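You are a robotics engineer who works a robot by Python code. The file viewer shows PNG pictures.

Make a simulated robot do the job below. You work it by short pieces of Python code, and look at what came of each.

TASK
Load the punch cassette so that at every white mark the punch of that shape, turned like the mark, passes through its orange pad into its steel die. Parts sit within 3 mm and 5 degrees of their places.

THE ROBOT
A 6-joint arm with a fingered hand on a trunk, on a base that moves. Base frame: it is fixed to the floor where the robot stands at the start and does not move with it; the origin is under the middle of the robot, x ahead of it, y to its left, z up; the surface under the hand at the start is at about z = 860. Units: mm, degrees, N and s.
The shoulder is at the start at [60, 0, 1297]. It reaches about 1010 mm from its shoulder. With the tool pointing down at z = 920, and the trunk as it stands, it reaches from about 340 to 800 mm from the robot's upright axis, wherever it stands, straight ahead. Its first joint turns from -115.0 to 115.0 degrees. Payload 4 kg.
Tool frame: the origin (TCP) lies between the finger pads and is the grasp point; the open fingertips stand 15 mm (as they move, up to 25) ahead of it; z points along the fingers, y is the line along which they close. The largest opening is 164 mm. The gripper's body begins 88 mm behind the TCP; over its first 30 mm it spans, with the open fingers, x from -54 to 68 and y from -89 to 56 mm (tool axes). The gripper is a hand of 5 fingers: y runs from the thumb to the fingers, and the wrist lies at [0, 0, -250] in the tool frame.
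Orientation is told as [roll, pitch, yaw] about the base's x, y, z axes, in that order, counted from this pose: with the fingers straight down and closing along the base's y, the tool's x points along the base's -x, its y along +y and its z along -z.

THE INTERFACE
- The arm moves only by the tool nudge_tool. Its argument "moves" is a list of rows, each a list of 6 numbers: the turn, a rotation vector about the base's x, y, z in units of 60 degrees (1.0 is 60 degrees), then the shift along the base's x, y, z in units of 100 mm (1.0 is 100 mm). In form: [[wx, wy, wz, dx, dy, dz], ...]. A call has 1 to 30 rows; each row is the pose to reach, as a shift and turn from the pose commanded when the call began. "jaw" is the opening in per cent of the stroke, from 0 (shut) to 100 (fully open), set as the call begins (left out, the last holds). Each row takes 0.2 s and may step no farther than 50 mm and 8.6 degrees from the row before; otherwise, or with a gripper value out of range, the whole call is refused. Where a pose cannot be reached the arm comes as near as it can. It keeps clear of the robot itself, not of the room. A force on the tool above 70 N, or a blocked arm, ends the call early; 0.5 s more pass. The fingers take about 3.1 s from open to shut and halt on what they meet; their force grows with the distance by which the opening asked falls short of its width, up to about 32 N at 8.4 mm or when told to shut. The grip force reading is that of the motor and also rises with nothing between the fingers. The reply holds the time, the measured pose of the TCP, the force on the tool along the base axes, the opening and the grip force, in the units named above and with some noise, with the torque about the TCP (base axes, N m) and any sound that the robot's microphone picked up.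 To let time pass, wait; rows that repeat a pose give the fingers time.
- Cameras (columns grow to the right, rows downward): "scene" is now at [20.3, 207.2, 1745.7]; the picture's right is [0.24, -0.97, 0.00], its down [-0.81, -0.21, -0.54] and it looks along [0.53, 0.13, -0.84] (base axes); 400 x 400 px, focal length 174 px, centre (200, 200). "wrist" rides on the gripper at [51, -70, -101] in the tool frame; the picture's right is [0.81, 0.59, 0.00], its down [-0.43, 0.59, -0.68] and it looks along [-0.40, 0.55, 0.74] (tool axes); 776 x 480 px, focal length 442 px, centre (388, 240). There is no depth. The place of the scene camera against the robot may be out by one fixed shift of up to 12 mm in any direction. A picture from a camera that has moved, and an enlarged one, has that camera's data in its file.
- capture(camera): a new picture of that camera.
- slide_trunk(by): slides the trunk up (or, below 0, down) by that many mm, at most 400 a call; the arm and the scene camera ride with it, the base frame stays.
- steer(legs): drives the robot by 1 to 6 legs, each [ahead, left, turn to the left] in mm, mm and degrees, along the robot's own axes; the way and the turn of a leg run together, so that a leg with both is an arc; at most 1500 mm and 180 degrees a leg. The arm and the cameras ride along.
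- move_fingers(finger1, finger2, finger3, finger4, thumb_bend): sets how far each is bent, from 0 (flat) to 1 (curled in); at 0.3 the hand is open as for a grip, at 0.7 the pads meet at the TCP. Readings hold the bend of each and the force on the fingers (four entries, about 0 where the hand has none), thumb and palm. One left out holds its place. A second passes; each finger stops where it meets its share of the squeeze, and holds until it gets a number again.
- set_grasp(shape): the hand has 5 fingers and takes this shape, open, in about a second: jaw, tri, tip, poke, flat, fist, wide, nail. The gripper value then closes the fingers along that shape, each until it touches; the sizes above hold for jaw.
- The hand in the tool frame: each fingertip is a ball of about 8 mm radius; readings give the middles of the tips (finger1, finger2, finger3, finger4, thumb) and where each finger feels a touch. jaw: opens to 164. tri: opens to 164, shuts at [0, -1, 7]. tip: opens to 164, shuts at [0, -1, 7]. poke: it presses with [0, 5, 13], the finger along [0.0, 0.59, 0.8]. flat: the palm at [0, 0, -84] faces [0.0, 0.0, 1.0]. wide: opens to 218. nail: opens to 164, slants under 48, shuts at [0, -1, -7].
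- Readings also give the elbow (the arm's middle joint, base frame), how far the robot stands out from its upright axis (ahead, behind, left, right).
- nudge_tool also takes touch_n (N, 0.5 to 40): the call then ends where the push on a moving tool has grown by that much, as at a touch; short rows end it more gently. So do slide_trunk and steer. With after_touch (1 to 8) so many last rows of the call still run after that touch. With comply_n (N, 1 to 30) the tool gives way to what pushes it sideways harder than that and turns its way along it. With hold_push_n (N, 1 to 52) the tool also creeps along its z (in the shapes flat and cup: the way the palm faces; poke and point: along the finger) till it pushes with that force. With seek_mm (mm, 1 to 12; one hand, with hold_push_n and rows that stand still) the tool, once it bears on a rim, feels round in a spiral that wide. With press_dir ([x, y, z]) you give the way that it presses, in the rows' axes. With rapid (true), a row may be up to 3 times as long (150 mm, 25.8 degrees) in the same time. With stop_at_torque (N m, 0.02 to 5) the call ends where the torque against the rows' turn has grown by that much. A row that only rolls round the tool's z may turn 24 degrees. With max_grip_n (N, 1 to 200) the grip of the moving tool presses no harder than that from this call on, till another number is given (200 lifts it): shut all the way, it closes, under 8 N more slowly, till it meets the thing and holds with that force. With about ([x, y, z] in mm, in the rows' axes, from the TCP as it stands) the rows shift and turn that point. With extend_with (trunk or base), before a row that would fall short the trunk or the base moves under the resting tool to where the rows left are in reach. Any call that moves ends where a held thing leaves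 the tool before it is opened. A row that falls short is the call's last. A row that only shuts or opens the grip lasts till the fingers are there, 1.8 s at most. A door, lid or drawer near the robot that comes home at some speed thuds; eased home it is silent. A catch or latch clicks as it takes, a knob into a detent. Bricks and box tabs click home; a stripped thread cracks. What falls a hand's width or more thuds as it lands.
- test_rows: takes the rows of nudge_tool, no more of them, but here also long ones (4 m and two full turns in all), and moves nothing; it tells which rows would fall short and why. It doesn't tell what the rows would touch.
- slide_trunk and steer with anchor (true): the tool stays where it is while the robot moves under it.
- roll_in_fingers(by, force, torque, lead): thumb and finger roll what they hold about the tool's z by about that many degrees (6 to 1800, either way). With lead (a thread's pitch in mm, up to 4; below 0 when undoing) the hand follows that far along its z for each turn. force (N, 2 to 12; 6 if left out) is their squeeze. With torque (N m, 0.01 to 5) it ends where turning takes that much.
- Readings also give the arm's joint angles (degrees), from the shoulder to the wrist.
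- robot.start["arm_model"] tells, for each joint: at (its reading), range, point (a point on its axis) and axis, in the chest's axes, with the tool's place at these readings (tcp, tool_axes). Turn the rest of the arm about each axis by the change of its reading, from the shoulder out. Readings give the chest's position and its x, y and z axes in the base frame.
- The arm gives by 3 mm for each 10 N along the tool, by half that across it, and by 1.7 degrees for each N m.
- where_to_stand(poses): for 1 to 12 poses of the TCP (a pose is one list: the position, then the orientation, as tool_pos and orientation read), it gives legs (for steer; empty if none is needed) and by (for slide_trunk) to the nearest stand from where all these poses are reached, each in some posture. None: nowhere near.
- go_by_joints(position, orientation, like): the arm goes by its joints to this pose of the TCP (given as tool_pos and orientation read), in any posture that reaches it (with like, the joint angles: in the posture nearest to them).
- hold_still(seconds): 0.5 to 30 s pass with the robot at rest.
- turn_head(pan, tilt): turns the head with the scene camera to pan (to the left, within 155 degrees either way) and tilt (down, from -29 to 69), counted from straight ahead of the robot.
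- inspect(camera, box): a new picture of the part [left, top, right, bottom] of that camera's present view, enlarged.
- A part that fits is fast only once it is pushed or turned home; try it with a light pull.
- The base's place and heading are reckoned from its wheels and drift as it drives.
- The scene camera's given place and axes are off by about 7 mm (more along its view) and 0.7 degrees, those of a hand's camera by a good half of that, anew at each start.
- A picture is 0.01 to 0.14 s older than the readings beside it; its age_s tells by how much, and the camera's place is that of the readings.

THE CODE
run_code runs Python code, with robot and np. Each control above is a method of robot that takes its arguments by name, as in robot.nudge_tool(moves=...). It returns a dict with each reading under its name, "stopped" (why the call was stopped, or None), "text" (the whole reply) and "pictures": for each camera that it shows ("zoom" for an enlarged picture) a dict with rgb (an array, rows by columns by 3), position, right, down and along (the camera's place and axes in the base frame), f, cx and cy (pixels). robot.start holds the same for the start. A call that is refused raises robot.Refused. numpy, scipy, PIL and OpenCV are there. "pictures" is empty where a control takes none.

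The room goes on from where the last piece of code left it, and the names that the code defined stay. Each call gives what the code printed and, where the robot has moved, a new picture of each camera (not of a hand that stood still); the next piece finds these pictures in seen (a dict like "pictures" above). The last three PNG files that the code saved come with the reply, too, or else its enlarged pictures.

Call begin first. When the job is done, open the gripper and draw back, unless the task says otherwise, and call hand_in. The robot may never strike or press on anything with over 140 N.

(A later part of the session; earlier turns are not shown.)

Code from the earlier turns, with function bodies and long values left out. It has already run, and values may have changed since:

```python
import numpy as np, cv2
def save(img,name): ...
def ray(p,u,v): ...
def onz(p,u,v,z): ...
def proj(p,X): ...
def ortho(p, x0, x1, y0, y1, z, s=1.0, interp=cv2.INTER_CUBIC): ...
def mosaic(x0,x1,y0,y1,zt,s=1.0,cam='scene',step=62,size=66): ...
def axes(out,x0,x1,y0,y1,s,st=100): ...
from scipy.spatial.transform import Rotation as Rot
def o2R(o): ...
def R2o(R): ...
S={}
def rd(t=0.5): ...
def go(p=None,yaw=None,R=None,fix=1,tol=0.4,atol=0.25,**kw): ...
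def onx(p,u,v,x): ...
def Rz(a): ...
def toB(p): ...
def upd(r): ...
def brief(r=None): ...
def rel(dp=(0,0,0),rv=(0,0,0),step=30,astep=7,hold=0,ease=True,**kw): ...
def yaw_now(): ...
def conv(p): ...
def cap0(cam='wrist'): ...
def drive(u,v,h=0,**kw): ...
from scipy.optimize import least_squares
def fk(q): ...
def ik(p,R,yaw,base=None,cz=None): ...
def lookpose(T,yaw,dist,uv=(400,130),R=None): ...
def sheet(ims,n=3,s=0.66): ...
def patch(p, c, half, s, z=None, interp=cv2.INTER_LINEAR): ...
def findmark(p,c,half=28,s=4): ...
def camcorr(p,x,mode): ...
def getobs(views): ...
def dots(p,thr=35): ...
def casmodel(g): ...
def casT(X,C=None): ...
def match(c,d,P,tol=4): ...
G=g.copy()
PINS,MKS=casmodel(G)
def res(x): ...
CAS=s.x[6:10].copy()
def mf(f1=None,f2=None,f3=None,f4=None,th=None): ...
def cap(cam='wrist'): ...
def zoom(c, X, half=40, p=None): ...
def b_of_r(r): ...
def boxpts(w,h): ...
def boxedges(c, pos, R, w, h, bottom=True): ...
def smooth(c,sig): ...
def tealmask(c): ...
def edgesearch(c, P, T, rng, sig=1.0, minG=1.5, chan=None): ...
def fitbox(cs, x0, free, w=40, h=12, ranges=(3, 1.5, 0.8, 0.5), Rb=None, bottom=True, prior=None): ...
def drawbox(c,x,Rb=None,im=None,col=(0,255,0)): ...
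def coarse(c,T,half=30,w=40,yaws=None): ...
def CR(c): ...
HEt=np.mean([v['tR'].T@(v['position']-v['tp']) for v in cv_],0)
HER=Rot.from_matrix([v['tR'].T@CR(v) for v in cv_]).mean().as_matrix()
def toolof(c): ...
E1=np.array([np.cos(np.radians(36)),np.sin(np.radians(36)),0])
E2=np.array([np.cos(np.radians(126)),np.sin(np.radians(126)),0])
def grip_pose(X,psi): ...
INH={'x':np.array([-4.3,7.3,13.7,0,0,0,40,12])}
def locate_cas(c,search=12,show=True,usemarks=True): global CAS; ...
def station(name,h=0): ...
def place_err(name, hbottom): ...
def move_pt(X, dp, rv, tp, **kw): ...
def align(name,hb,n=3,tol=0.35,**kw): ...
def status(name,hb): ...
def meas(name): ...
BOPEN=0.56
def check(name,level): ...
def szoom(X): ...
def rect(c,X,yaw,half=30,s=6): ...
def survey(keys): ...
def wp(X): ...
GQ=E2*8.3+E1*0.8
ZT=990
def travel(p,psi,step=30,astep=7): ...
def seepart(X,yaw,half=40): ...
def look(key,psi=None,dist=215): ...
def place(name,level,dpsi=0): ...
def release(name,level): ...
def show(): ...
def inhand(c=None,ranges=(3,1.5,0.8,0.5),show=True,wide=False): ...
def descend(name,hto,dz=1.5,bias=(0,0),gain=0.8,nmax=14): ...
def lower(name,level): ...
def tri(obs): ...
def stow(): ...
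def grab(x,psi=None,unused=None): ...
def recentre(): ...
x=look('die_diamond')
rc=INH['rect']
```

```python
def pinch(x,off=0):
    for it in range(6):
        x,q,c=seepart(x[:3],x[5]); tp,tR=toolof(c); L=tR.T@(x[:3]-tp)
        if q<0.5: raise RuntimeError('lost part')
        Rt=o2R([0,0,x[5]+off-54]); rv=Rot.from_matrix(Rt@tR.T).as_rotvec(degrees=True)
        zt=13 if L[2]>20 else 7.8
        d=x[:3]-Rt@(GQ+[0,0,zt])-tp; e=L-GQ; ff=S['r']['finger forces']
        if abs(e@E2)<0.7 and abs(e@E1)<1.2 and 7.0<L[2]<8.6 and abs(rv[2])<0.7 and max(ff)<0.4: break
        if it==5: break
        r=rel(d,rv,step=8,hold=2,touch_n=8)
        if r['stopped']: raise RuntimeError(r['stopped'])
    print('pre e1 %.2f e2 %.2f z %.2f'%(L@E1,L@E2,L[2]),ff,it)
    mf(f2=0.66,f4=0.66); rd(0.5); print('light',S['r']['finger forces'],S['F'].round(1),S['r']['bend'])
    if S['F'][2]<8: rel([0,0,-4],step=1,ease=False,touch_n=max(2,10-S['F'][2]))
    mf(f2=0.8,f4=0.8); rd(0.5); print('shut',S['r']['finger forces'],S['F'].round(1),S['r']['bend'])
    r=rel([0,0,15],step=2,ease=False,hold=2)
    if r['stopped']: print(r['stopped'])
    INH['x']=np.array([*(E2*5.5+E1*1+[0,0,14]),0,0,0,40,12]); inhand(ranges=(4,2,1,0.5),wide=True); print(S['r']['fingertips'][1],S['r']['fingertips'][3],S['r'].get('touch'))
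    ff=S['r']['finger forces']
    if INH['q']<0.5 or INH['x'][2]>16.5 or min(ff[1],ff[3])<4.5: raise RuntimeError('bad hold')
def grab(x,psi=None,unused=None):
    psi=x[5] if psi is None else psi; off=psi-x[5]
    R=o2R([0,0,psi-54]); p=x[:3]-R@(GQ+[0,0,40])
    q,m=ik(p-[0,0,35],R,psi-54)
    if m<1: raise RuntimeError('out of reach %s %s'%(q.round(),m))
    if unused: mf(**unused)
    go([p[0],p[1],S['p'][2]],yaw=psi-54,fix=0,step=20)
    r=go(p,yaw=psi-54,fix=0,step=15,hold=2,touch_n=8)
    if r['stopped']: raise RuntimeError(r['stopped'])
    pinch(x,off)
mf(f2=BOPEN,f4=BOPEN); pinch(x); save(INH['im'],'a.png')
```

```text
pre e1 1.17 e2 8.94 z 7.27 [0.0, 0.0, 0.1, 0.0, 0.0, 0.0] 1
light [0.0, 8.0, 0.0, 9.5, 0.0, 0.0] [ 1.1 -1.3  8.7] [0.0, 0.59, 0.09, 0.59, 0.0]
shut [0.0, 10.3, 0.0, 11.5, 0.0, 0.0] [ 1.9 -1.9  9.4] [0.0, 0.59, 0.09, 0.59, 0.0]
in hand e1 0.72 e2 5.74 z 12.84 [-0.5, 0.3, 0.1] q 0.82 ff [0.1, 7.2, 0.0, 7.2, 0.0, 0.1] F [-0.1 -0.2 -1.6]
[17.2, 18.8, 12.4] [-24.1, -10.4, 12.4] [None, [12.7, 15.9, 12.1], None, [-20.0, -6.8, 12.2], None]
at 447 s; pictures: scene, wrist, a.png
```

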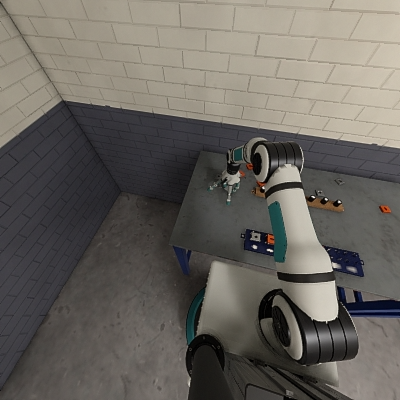

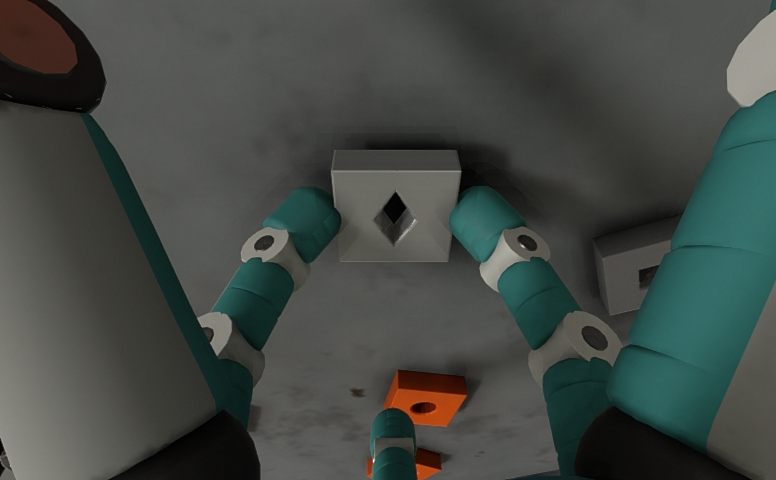

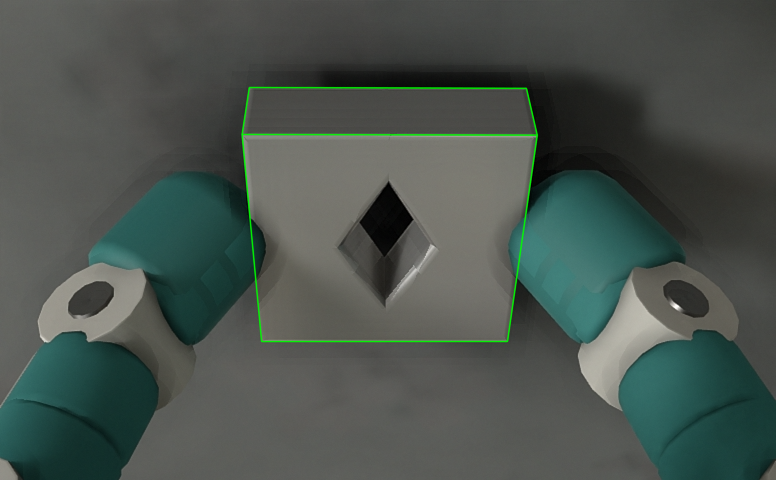

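```python
place('diamond',1); show()
```

```text
cas [441.89 -81.7  872.44   1.42] n 9 marks 1 rms 0.32 vote 8.6/3.2 
in hand e1 0.69 e2 5.90 z 13.20 [-0.5, 1.1, 0.2] q 0.82 ff [0.0, 7.0, 0.0, 7.0, 0.1, 0.0] F [ 0.1 -0.1 -1.6]
  bottom [-1.2, -0.14, 24.34] rv [-0.1, -0.1, -0.3] pitch 1.3 z 13.1 F [0.0, -0.0, -1.4] q 0.82 
  bottom [-0.14, -0.04, 21.97] rv [0.0, -0.2, -0.2] pitch 1.3 z 13.1 F [-0.2, 0.2, -1.5] q 0.82 
  bottom [1.13, -1.02, 20.21] rv [-0.1, -0.2, -0.2] pitch 1.3 z 13.1 F [0.1, -0.1, -1.6] q 0.82 
  bottom [-0.58, 0.64, 20.58] rv [-0.1, -0.2, -0.3] pitch 1.3 z 13.1 F [0.1, 0.0, -1.4] q 0.82 
  bottom [-0.14, -0.63, 20.79] rv [-0.2, -0.2, -0.3] pitch 1.3 z 13.1 F [0.0, -0.0, -1.4] q 0.82 
  bottom [-0.71, 0.2, 20.1] rv [-0.1, -0.2, -0.3] pitch 1.3 z 13.1 F [-0.2, -0.1, -1.3] q 0.82 
  bottom [0.06, 0.21, 21.71] rv [-0.1, -0.2, -0.2] pitch 1.3 z 13.1 F [0.1, -0.1, -1.2] q 0.82 
  bottom [0.64, 0.21, 19.16] rv [0.1, -0.3, -0.1] pitch 1.3 z 13.1 F [-0.1, 0.2, -1.9] q 0.82 
  bottom [0.03, -0.78, 19.3] rv [-0.0, -0.2, -0.2] pitch 1.3 z 13.1 F [0.1, 0.0, -0.9] q 0.82 
  bottom [-1.1, -0.07, 18.41] rv [-0.5, -0.2, 0.3] pitch 1.3 z 14.3 F [0.2, -0.2, -1.1] q 0.84 
  bottom [-0.0, 0.0, 18.39] rv [-0.7, 0.0, 0.8] pitch 1.0 z 14.4 F [-0.1, -0.3, -1.4] q 0.82 
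  bottom [-0.24, -0.11, 16.01] rv [-0.6, 0.0, 0.2] pitch 1.0 z 14.4 F [0.4, 0.1, -1.3] q 0.82 
  bottom [-0.43, 0.56, 14.17] rv [-0.8, 0.2, 0.2] pitch 0.9 z 14.4 F [0.0, -0.3, -0.9] q 0.83 
  bottom [0.14, 0.56, 13.7] rv [-0.8, -0.2, 0.2] pitch 1.1 z 14.4 F [-0.2, 0.1, -1.1] q 0.82 
  bottom [0.13, 0.56, 13.71] rv [-0.8, -0.2, 0.2] pitch 1.1 z 14.4 F [-0.2, 0.1, -1.1] q 0.82 
  bottom [-0.39, 0.57, 9.78] rv [-0.8, -0.9, 0.1] pitch 1.8 z 14.4 F [-0.1, -0.7, -1.0] q 0.80 
  bottom [-0.21, 0.51, 7.22] rv [-0.8, -0.7, 0.1] pitch 1.6 z 14.5 F [-0.7, -0.8, -0.9] q 0.82 
  bottom [0.19, 0.06, 3.58] rv [-1.0, 0.4, 0.0] pitch 0.4 z 14.4 F [-1.1, 0.5, -0.9] q 0.81 
  bottom [0.19, -0.06, 1.66] rv [-0.8, -0.0, 0.0] pitch 1.0 z 14.5 F [-0.3, 0.1, -1.3] q 0.80 
  bottom [-0.06, 0.02, 0.93] rv [-0.1, 0.6, 0.2] pitch 0.4 z 14.3 F [0.3, 0.4, 0.0] q 0.80 
cas [442.47 -83.72 871.99   1.42] n 19 marks 0 rms 0.34 vote 18.3/1.7 
seat diamond 1 [-0.16  0.04  1.52] [-0.4 -0.4 -0.1] q 0.98
at 478 s; pictures: scene, wrist, a.png
```

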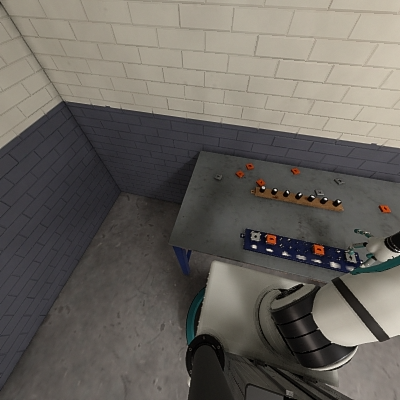

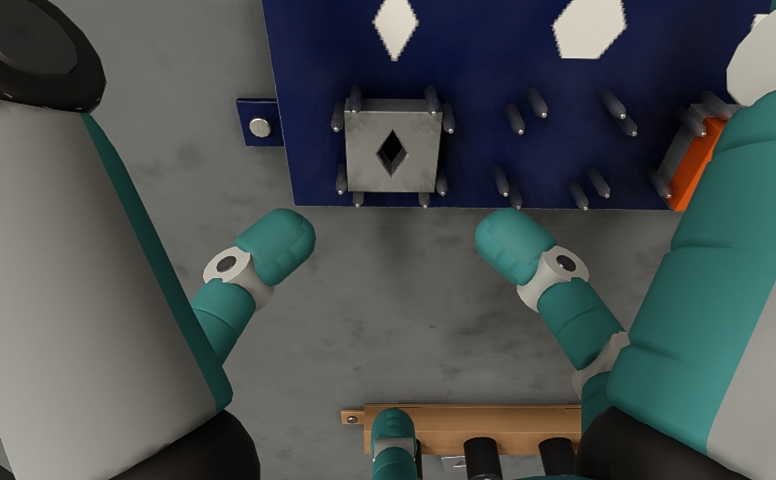

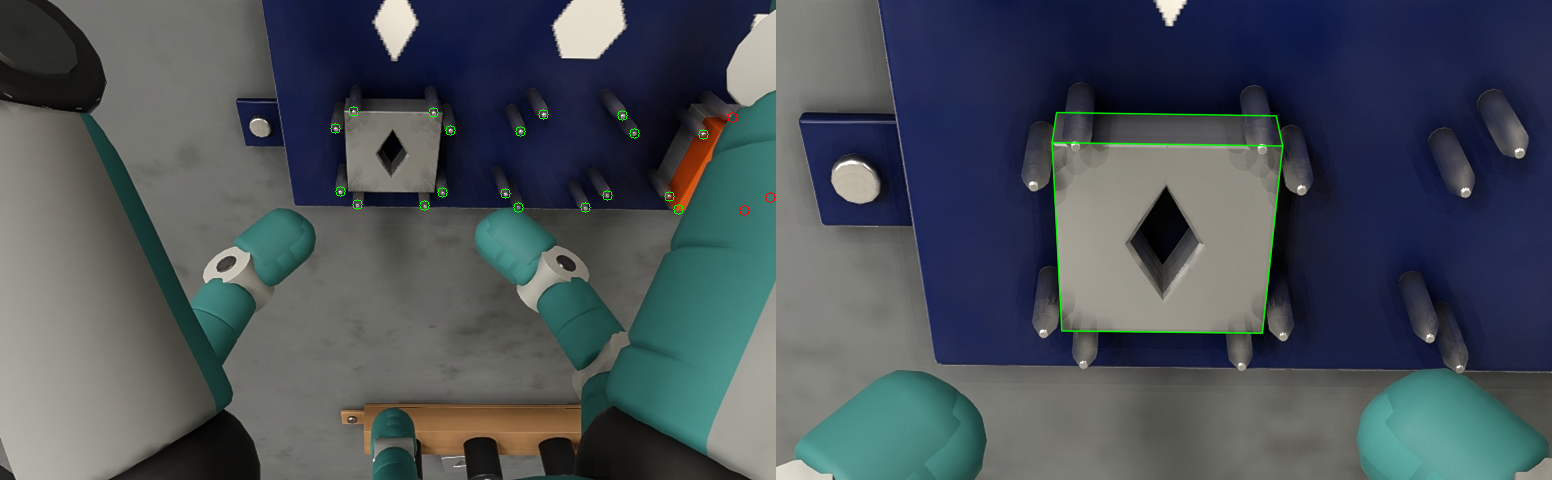

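```python
stow(); rd()
c=cap0('scene'); z=conv(robot.inspect(camera='scene',box=[150,225,230,305])['pictures']['zoom'])
print(onz(c,186,274,0),onz(c,169,244,858))
upd(robot.turn_head(pan=-45,tilt=60)); c2=cap0('scene')
save(np.hstack([cv2.resize(z['rgb'],None,fx=2,fy=2),cv2.resize(c2['rgb'],None,fx=2,fy=2,interpolation=cv2.INTER_CUBIC)]),'a.png')
upd(robot.turn_head(pan=0,tilt=57))
```

```text
[310.2528789  517.60749841   0.        ] [300.01642247 547.01210018 858.        ]
at 488 s; pictures: scene, wrist, a.png
```

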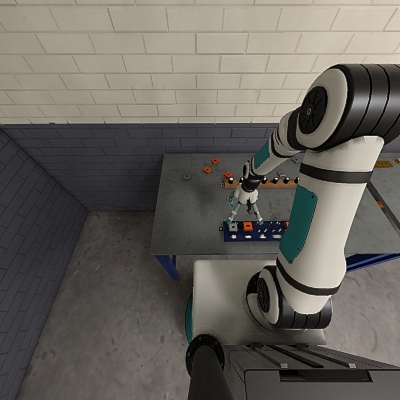

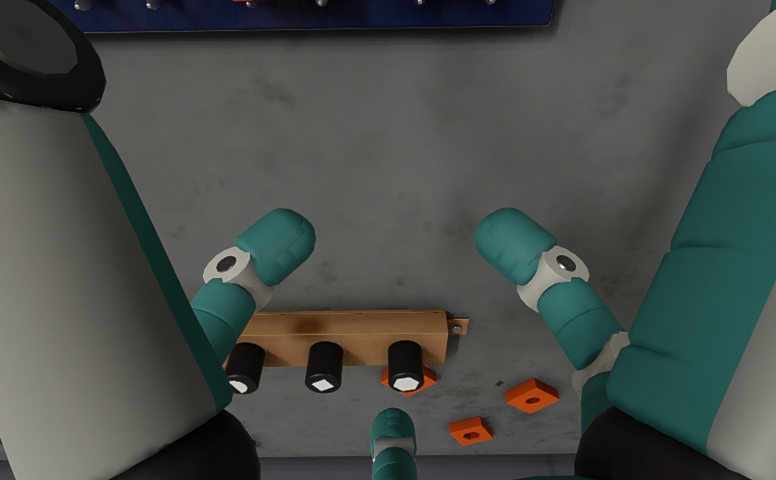

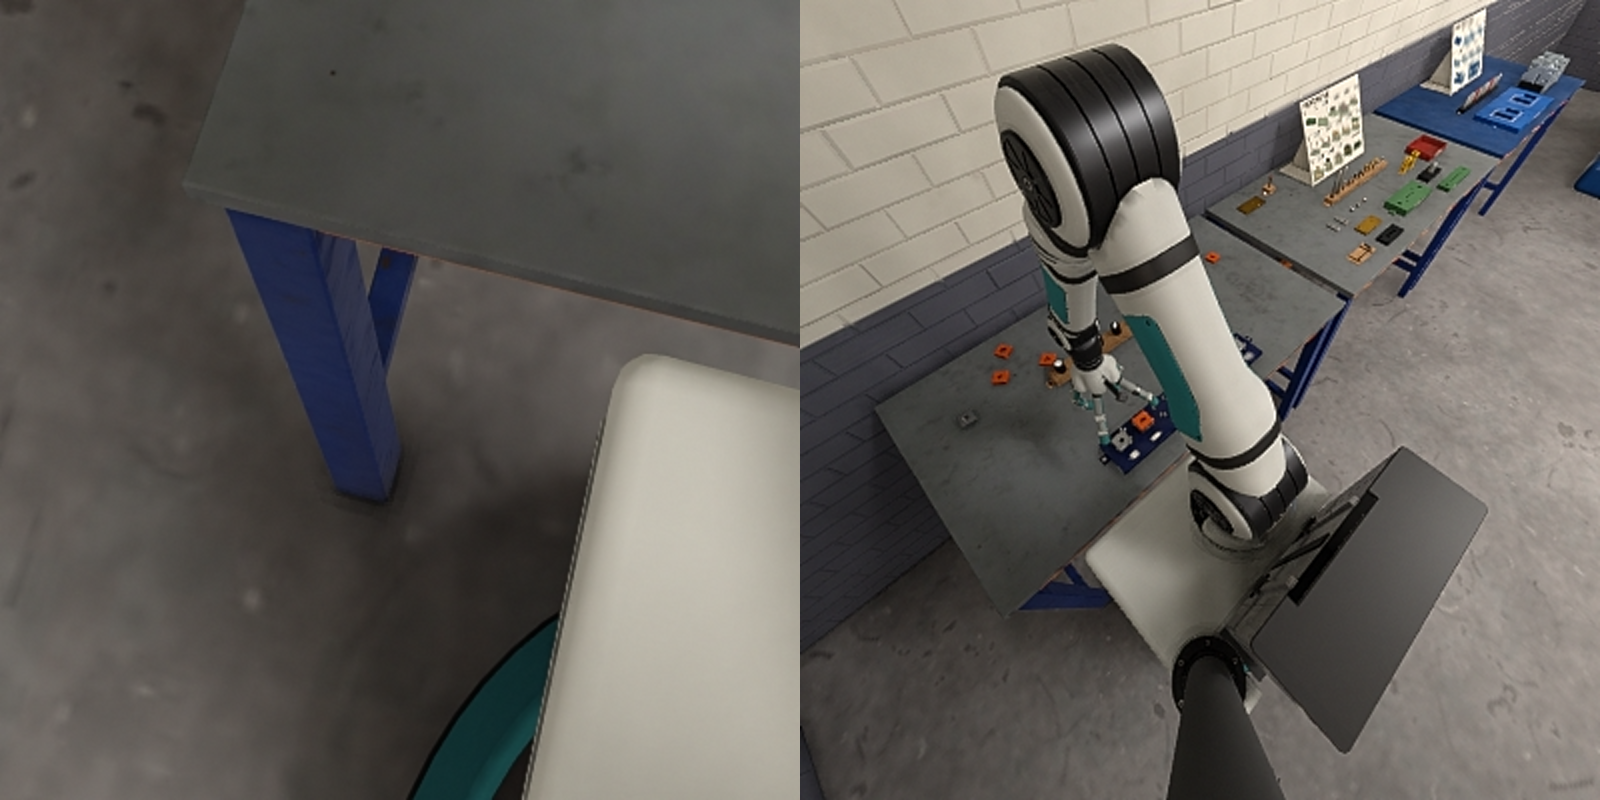

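```python
drive(105,165); print(S['base'])
x=look('die_square'); rc=INH['rect']; grab(x); recentre(); place('square',1)
save(np.hstack([rc,INH['im']]),'a.png')
```

```text
[ 99.47671207 164.11140654  -0.2       ]
look die_square [798.1 401.5 870.4  -4.2] off [ 2.6 -3.8] score 178 q 0.99
pre e1 0.95 e2 7.95 z 7.45 [0.0, 0.0, 0.1, 0.0, 0.1, 0.1] 3
light [0.1, 6.7, 0.0, 12.7, 0.0, 0.1] [ 1.4 -1.   7.9] [0.0, 0.59, 0.09, 0.59, 0.0]
shut [0.1, 7.7, 0.0, 7.7, 0.0, 0.0] [ 0.  -0.2  1.6] [0.0, 0.59, 0.09, 0.59, 0.0]
in hand e1 1.15 e2 4.74 z 13.32 [-0.2, -0.5, -0.9] q 0.83 ff [0.0, 7.2, 0.0, 7.1, 0.0, 0.1] F [-0.2 -0.  -1.5]
[17.4, 20.0, 12.3] [-24.4, -11.5, 12.7] [None, [13.0, 15.7, 12.1], None, [-19.6, -7.5, 12.1], None]
cas [443.41 -82.68 872.52   1.47] n 12 marks 3 rms 0.36 vote 11.1/3.6 
in hand e1 1.08 e2 4.90 z 13.52 [-0.2, -0.5, -1.1] q 0.83 ff [0.0, 7.1, 0.1, 7.1, 0.0, 0.0] F [-0.4 -0.2 -1.8]
  bottom [0.64, 0.3, 25.42] rv [0.2, -0.1, 0.3] pitch -0.5 z 13.6 F [0.4, -0.1, -1.4] q 0.83 
  bottom [0.53, 0.63, 21.22] rv [0.2, -0.0, 0.3] pitch -0.5 z 13.6 F [0.4, -0.2, -1.4] q 0.82 
  bottom [0.35, 0.02, 19.14] rv [0.1, -0.1, 0.3] pitch -0.5 z 13.6 F [0.1, -0.3, -1.0] q 0.82 
  bottom [0.25, -0.32, 18.0] rv [0.1, -0.1, 0.3] pitch -0.5 z 13.5 F [0.1, 0.0, -1.3] q 0.82 
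  bottom [-0.72, 0.37, 16.95] rv [0.2, -0.3, 0.2] pitch -0.3 z 13.5 F [0.1, 0.1, -1.1] q 0.82 
  bottom [-0.42, -0.1, 15.77] rv [0.1, 0.2, 0.2] pitch -0.8 z 13.6 F [0.7, 0.2, -1.0] q 0.82 
  bottom [0.19, -0.14, 14.68] rv [0.2, -0.0, 0.2] pitch -0.6 z 13.6 F [-0.4, 0.1, -1.4] q 0.83 
  bottom [-0.45, -0.21, 13.51] rv [0.2, 0.8, -0.0] pitch -1.3 z 13.6 F [0.3, 0.8, -1.1] q 0.82 
  bottom [-0.45, -0.2, 13.51] rv [0.2, 0.8, -0.0] pitch -1.3 z 13.6 F [0.3, 0.8, -1.1] q 0.82 
  bottom [0.28, -0.23, 10.41] rv [0.3, 1.2, 0.0] pitch -1.7 z 13.6 F [-0.1, 1.0, -1.0] q 0.82 
  bottom [0.17, 0.31, 6.16] rv [0.3, 0.3, 0.1] pitch -0.9 z 13.6 F [-0.5, 0.0, -1.1] q 0.83 
  bottom [0.21, -0.19, 2.56] rv [0.4, 0.0, 0.3] pitch -0.6 z 13.7 F [-0.4, 0.2, -1.8] q 0.80 
  bottom [0.28, 0.05, 2.43] rv [0.3, 0.4, 0.1] pitch -1.0 z 13.6 F [-1.0, -0.3, -1.4] q 0.80 
  bottom [0.41, -0.19, 1.1] rv [0.3, 0.5, 0.2] pitch -1.1 z 13.7 F [-0.4, 0.3, -1.2] q 0.79 
  bottom [0.33, -0.26, 0.74] rv [0.3, 0.7, 0.1] pitch -1.2 z 13.6 F [0.0, 0.8, -0.8] q 0.79 
cas [442.86 -81.92 873.28   1.54] n 23 marks 0 rms 0.34 vote 17.6/1.4 
seat square 1 [ 0.02 -0.14  1.33] [-0.4 -0.3 -0.1] q 1.00
at 533 s; pictures: scene, wrist, a.png
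```

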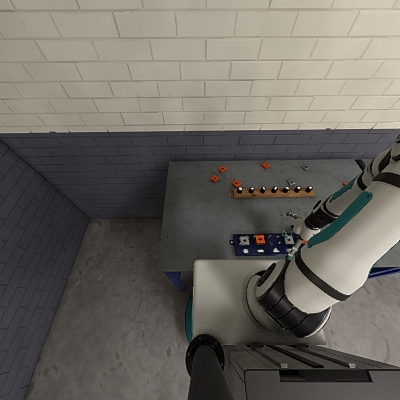

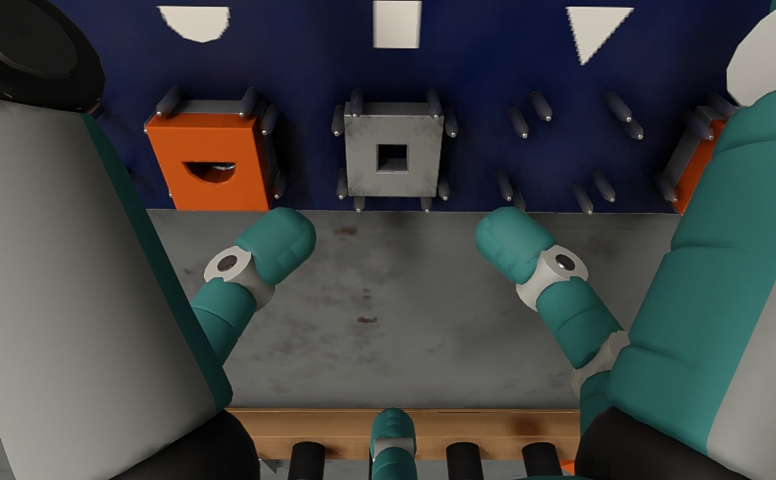

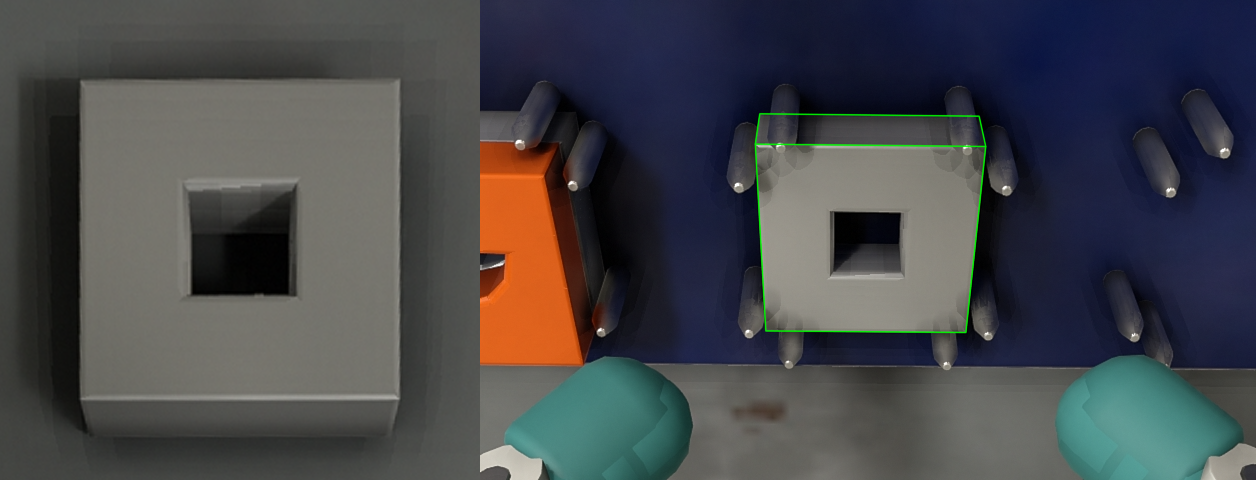

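```python
stow(); drive(160,125); print(S['base'])
WV=[]
for v in (120,200):
    travel([830,v,1000],0); rd(); WV.append(cap())
def wallimg(c,u):
    Y,Zz=np.meshgrid(np.arange(330,0,-0.5),np.arange(990,860,-0.5)); P=np.stack([u+(-Y+160)*np.tan(np.radians(CAS[3])),Y,Zz],-1); uv=proj(c,P).astype(np.float32)
    im=cv2.remap(np.ascontiguousarray(c['rgb']),uv[...,0]-0.5,uv[...,1]-0.5,cv2.INTER_LINEAR)
    ok=(uv[...,0]>270)&(uv[...,0]<570)&(uv[...,1]<476)&(np.abs(uv[...,0]-393)>30)&(Zz>885)
    return im,ok
for u in range(1020,1120,8):
    (a,oa),(b,ob)=[wallimg(c,u) for c in WV]; m=oa&ob
    hp=lambda i:(cv2.GaussianBlur(i[...,1].astype(np.float32),(0,0),1.5)-cv2.GaussianBlur(i[...,1].astype(np.float32),(0,0),6))
    ga=cv2.Sobel(hp(a),cv2.CV_32F,1,0); gb=cv2.Sobel(hp(b),cv2.CV_32F,1,0); m=cv2.erode(m.astype(np.uint8),np.ones((21,21),np.uint8))>0
    print(u,m.sum(),np.corrcoef(ga[m],gb[m])[0,1].round(3))
save(np.hstack([c['rgb'] for c in WV]),'a.png')
```

```text
[165.47451299 128.05172998   0.        ]
1020 15053 -0.013
1028 15482 -0.01
1036 15893 0.01
1044 16322 -0.056
1052 16748 0.67
1060 16122 -0.124
1068 16107 -0.615
1076 16015 0.083
1084 15945 0.213
1092 15835 -0.081
1100 15658 -0.031
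1108 15519 0.068
1116 15305 0.014
at 544 s; pictures: scene, wrist, a.png
```

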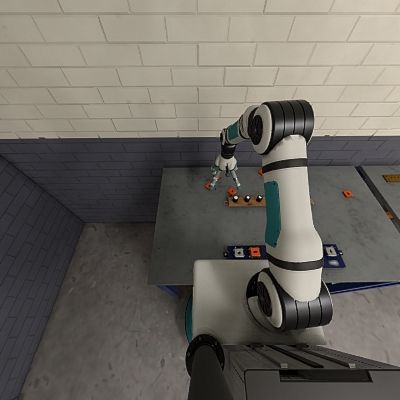

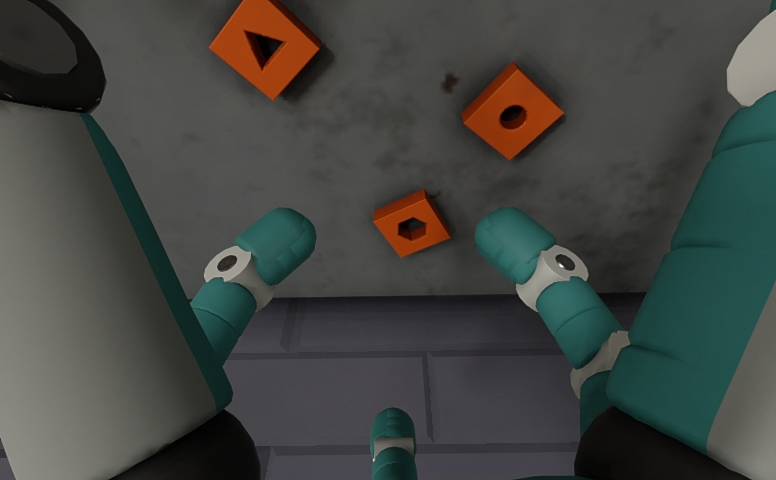

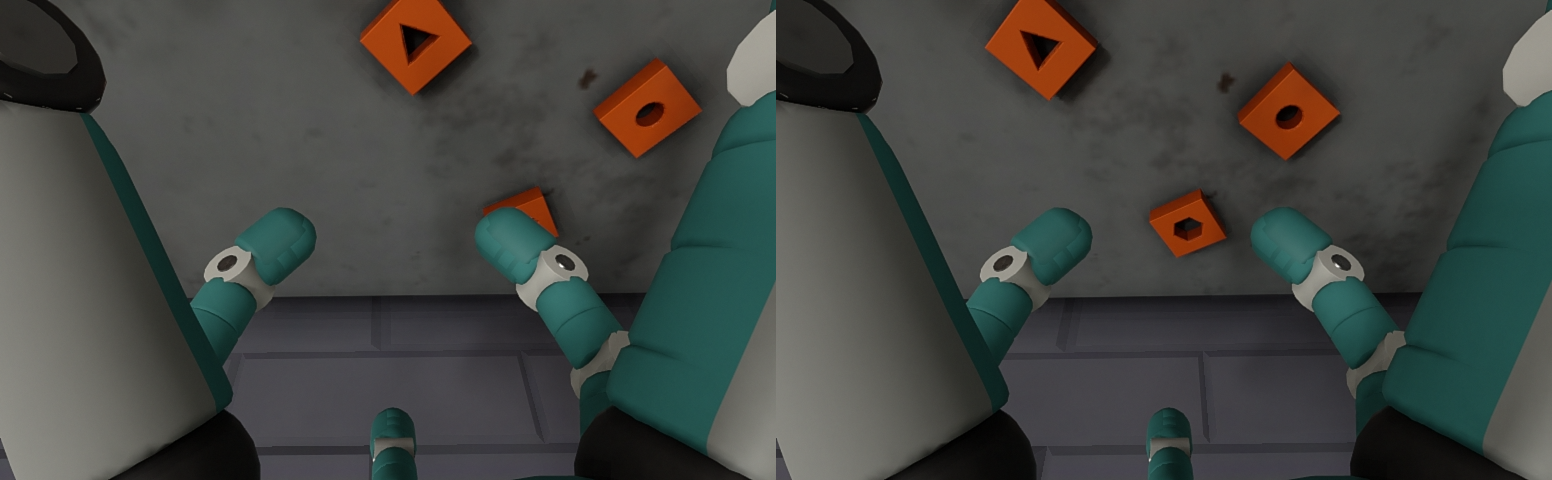

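```python
x=look('pad_circle',psi=-130); rc=INH['rect']; grab(x); recentre()
save(np.hstack([rc,INH['im']]),'a.png')
```

```text
look pad_circle [ 857.7  267.9  871.  -128.3] off [ 4.4 -6.6] score 180 q 1.00
pre e1 1.98 e2 8.75 z 8.48 [0.0, 0.0, 0.0, 0.0, 0.1, 0.0] 2
light [0.0, 11.4, 0.0, 6.7, 0.1, 0.1] [-0.8 -1.3  6.2] [0.0, 0.59, 0.09, 0.6, 0.0]
shut [0.1, 8.7, 0.0, 7.2, 0.0, 0.0] [-0.4 -0.3  2.8] [0.0, 0.58, 0.09, 0.6, 0.0]
in hand e1 2.55 e2 5.65 z 13.25 [-2.6, 0.1, -0.8] q 0.88 ff [0.1, 7.0, 0.0, 7.0, 0.0, 0.0] F [-0.7 -0.1 -0.6]
[18.3, 20.6, 13.8] [-22.9, -9.9, 10.8] [None, [13.5, 17.6, 13.4], None, [-17.7, -5.8, 11.7], None]
at 562 s; pictures: scene, wrist, a.png
```

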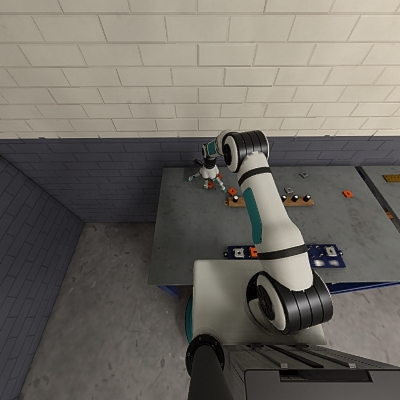

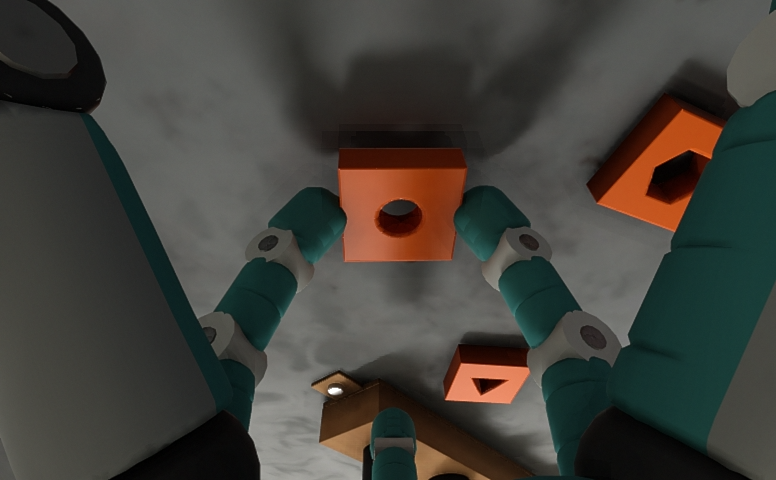

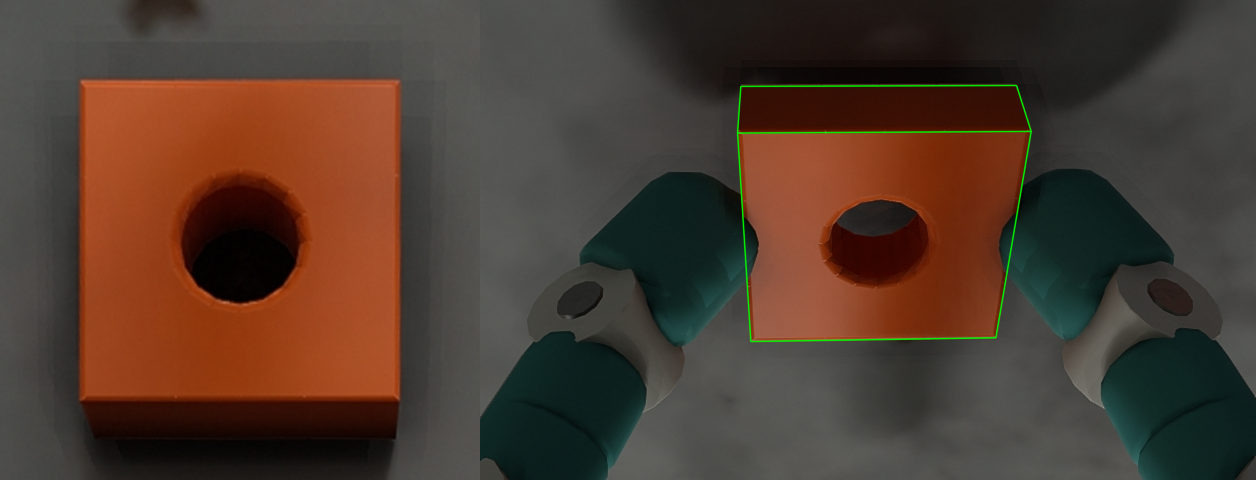

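```python
travel([720,280,ZT],0,step=22,astep=5); rd(); inhand()
drive(35,110); rd(); print(S['base']); inhand()
place('circle',2); show()
```

```text
in hand e1 2.57 e2 5.36 z 13.74 [-2.5, -1.3, -0.6] q 0.86 ff [0.1, 7.0, 0.0, 7.0, 0.0, 0.0] F [-0.  -0.4 -0.1]
[ 36.46653599 107.00126987   0.5       ]
in hand e1 2.59 e2 5.37 z 13.70 [-2.6, -1.2, -0.6] q 0.86 ff [0.0, 7.1, 0.0, 7.0, 0.0, 0.1] F [ 0.2  0.1 -0.5]
cas [445.32 -83.93 872.36   1.37] n 8 marks 2 rms 0.26 vote 8.2/3.0 
in hand e1 2.59 e2 5.38 z 13.60 [-2.8, -1.1, -0.6] q 0.86 ff [0.1, 7.0, 0.0, 7.0, 0.1, 0.0] F [-0.  -0.4 -0.5]
  bottom [-0.74, -1.47, 25.16] rv [-0.4, 0.4, 0.6] pitch -1.2 z 13.6 F [0.2, 0.3, -0.9] q 0.84 
  bottom [0.28, -0.6, 21.32] rv [-0.2, 0.4, 0.1] pitch -1.2 z 13.6 F [-0.1, -0.4, -0.4] q 0.84 
  bottom [-0.28, 0.15, 19.79] rv [-0.4, 0.3, 0.0] pitch -1.2 z 13.6 F [-0.1, -0.1, 0.0] q 0.84 
  bottom [0.88, -0.11, 18.8] rv [-0.3, 0.3, 0.0] pitch -1.1 z 13.5 F [0.1, 0.1, -0.4] q 0.84 
  bottom [0.9, -0.06, 18.87] rv [-0.3, 0.3, 0.0] pitch -1.2 z 13.6 F [0.0, -0.4, -0.1] q 0.84 
  bottom [-0.17, 0.82, 19.27] rv [-0.3, 0.4, 0.1] pitch -1.2 z 13.6 F [0.2, 0.1, -0.5] q 0.84 
  bottom [-0.17, -0.45, 18.28] rv [-0.4, 0.2, 0.0] pitch -1.1 z 13.5 F [-0.3, -0.1, -0.9] q 0.84 
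  bottom [0.72, -0.72, 17.49] rv [-0.1, -0.0, 0.2] pitch -0.9 z 13.4 F [0.4, -0.0, 0.1] q 0.84 BADCAS
Traceback (most recent call last):
  File "code55", line 4, in <module>
    place('circle',2); show()
    ~~~~~^^^^^^^^^^^^
  File "code36", line 61, in place
    return lower(name,level)
  File "code40", line 24, in lower
    if s!='ok': show(); raise RuntimeError(s)
                        ^^^^^^^^^^^^^^^^^^^^^
RuntimeError: lost
at 584 s; pictures: scene, wrist, a.png
```

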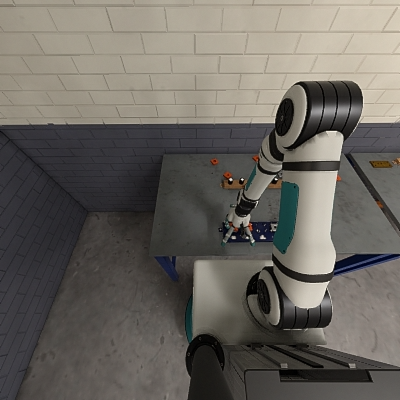

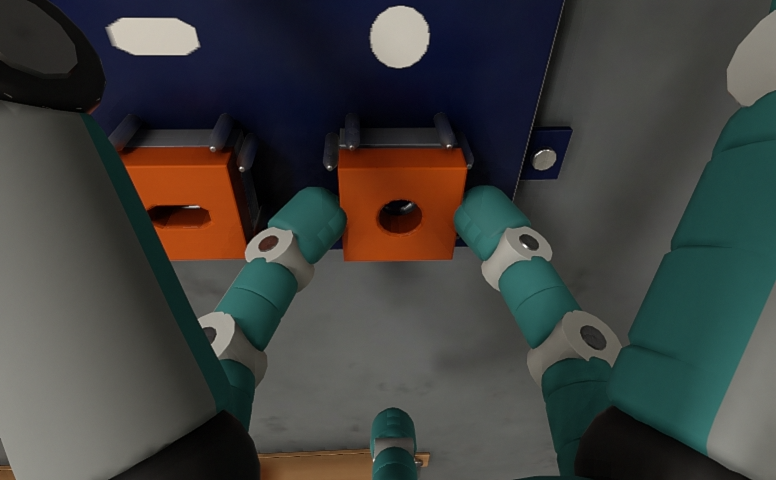

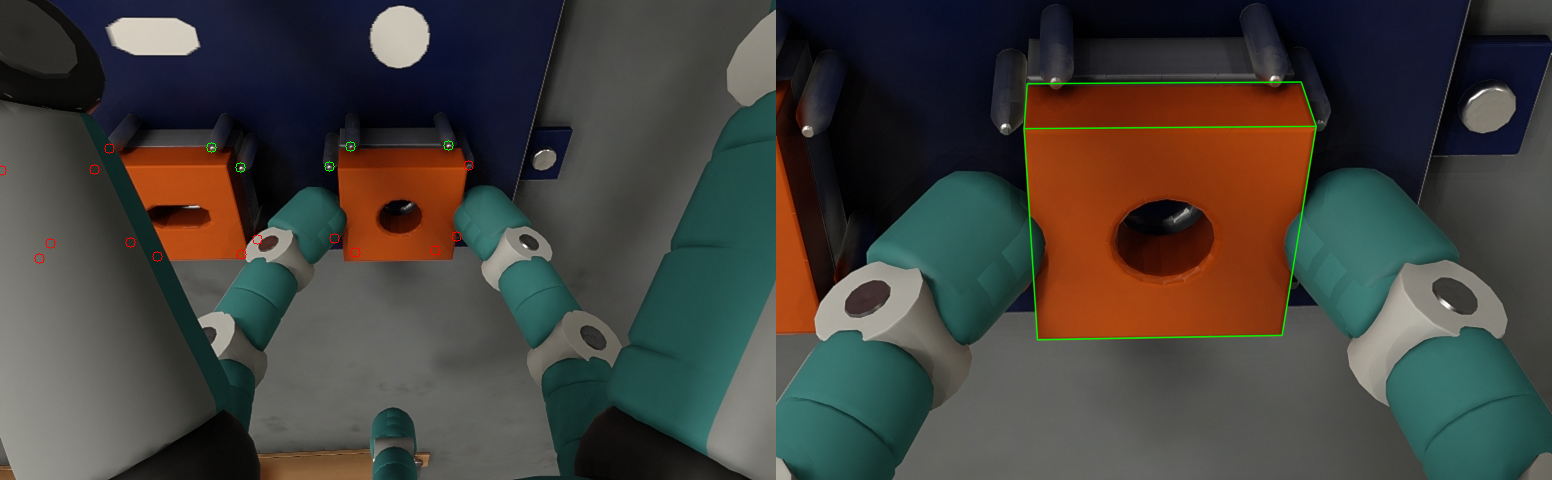

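```python
_d=dots
def dots(p,thr=35):
    q=dict(p); q['rgb']=p['rgb'][...,1:2]; return _d(q,thr)
def locate_cas(c,search=12,show=True,usemarks=True):
    global CAS
    d=dots(c,20); P=casT(PINS); B=np.array([onz(c,u,v,CAS[2]+G[3]) for u,v in d])
    Dv=(B[:,None,:2]-P[None,:,:2]).reshape(-1,2); Dv=Dv[np.linalg.norm(Dv,axis=1)<search]
    mo=[]; Dm=[]
    for i in range(7):
        b=findmark(c,casT(MKS)[i],half=24+min(search,10))
        if b is not None and np.linalg.norm(b[0]-casT(MKS)[i])<search+1: mo.append((i,proj(c,b[0]))); Dm+= [(b[0]-casT(MKS)[i])[:2]]*2
    if Dm: Dv=np.vstack([Dv,Dm])
    dd=np.linalg.norm(Dv[:,None]-Dv[None],axis=2); sc=np.exp(-0.5*(dd/1.0)**2).sum(1); k=sc.argmax()
    second=sc[dd[k]>4].max() if np.any(dd[k]>4) else 0
    C=CAS.copy(); C[:2]+=Dv[dd[k]<1.5].mean(0); C0=C.copy(); J=[]; rms=9
    for it,tol in enumerate((5,3,1.5,1.2)):
        m=match(c,d,casT(PINS,C),tol); mm=[(i,uv) for i,uv in mo if np.linalg.norm(proj(c,casT(MKS[i],C))-uv)<tol+1.5]
        if len(m)<2: break
        J=[j for j,_ in m]; U=np.array([u for _,u in m])
        def res(C):
            o=[(proj(c,casT(PINS[J],C))-U).ravel(),[(C[2]-C0[2])*0.2,(C[3]-C0[3])*0.3]]+[0.7*(proj(c,casT(MKS[i],C))-uv) for i,uv in mm]
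            return np.concatenate(o)
        s=least_squares(res,C,loss='soft_l1',f_scale=0.3); C=s.x; rms=np.sqrt(np.mean(s.fun**2))
    ok=len(m)>=2 and len(m)+1.5*len(mm)>=5 and rms<0.65
    if show or not ok: print('cas',C.round(2),'n',len(m),'marks',len(mm),'rms %.2f'%rms,'vote %.1f/%.1f'%(sc[k],second),'' if ok else 'BAD')
    im=c['rgb'].copy()
    for j,w in enumerate(proj(c,casT(PINS,C))):
        if 0<w[0]<776 and 0<w[1]<480: cv2.circle(im,(int(w[0]),int(w[1])),5,(0,255,0) if j in J else (255,0,0),1)
    INH['casim']=im
    if ok: CAS=C
    return ok
locate_cas(cap(),4)
lower('circle',2); show()
```

```text
cas [445.16 -84.98 872.84   1.56] n 5 marks 1 rms 0.11 vote 7.4/0.0 
  bottom [-0.61, 0.45, 16.51] rv [-0.2, 0.0, 0.1] pitch -0.9 z 13.4 F [0.4, -0.0, 0.1] q 0.84 
  bottom [0.13, -0.27, 16.5] rv [-0.1, -0.0, 0.2] pitch -0.8 z 13.5 F [-0.4, 1.0, -0.2] q 0.84 
  bottom [0.0, 0.39, 14.97] rv [0.2, 0.1, 0.1] pitch -0.9 z 13.3 F [0.5, -0.2, -0.2] q 0.84 
  bottom [-0.0, 0.2, 13.59] rv [0.0, 0.0, 0.0] pitch -0.9 z 13.4 F [-0.3, -0.1, -0.5] q 0.84 
  bottom [-0.15, -0.13, 12.6] rv [0.6, 0.3, -0.1] pitch -1.1 z 13.2 F [-0.1, 0.2, 0.9] q 0.82 
cas [445.08 -84.52 872.85   1.52] n 13 marks 0 rms 0.21 vote 12.8/1.2 
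seat circle 2 [ 0.18 -0.06  0.87] [-0.3 -0.2 -0.1] q 1.00
at 592 s; pictures: scene, wrist, a.png
```

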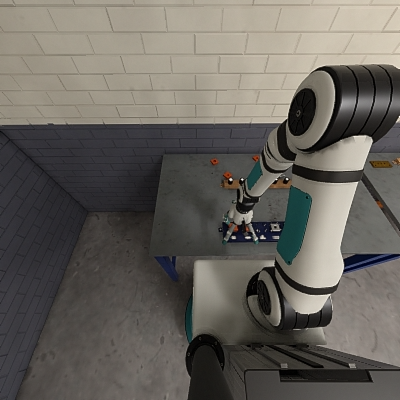

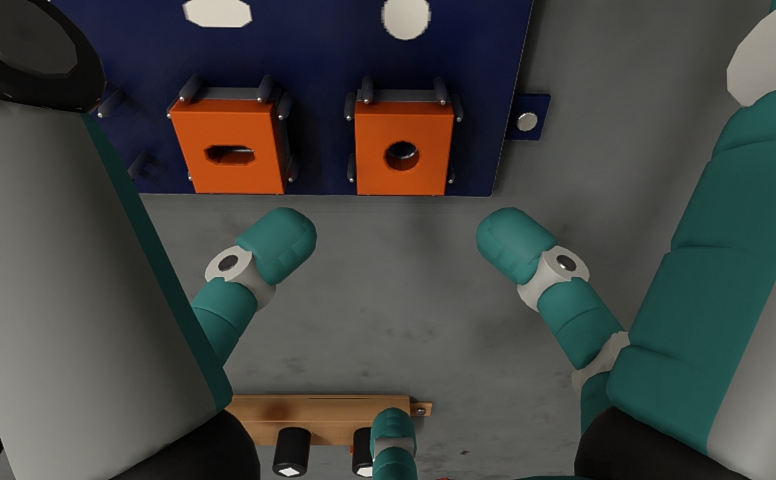

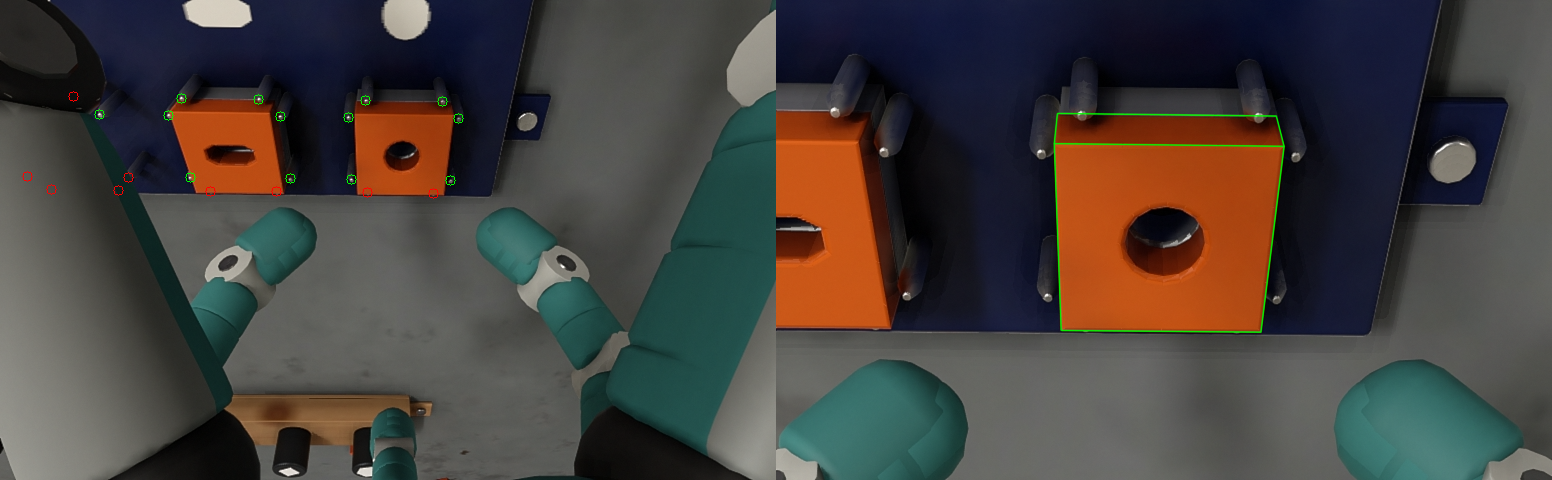

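```python
def tooluv(u,v,ang,off):
    d=HER@np.array([(u-388)/442,(v-240)/442,1]); e=np.array([np.cos(np.radians(ang)),np.sin(np.radians(ang)),0]); n=np.array([-e[1],e[0],0])
    s=np.sign(HEt@n); X=HEt+d*((s*off-HEt@n)/(d@n)); return np.round([X@e,X[2]],1)
print('f2 b.56 distal',tooluv(564,263,54,9),' b.59 held',tooluv(527,243,54,9),tooluv(593,338,54,9),' b.64',tooluv(521,249,54,9),tooluv(600,338,54,9))
print('thumb b.3',tooluv(135,72,-90,11),'b.64',tooluv(265,152,-90,11),tooluv(349,160,-90,9),'f1 b.3',tooluv(690,75,-18,10))
stow(); mf(f3=0.45); drive(225,-90); print(S['base'])
x=look('pad_square'); rc=INH['rect']; print(brief())
save(np.hstack([rc,INH['im']]),'a.png')
```

```text
f2 b.56 distal [53.1 -4.7]  b.59 held [41.3  0.4] [ 52.5 -32.8]  b.64 [38.2 -3.4] [ 54.9 -32.2]
thumb b.3 [ 74.9 -44.7] b.64 [ 54.2 -36.5] [32.1 -8.5] f1 b.3 [ 76.2 -45.2]
[217.07335108 -90.22671583  -0.5       ]
look pad_square [973.  -78.7 869.3  32.6] off [-1.6 -1.5] score 179 q 1.00
t=602 p=[969.4, -83.8, 961.3] o=[0.1, 0.0, -22.0] F=[-0.3, 0.1, 0.2] M=[0.01, 0.02, -0.03] open=124.1 grip=0.2 q=[-0.6, 65.2, 0.0, 59.3, 0.1, 55.3, -67.8] stop=None
at 602 s; pictures: scene, wrist, a.png
```

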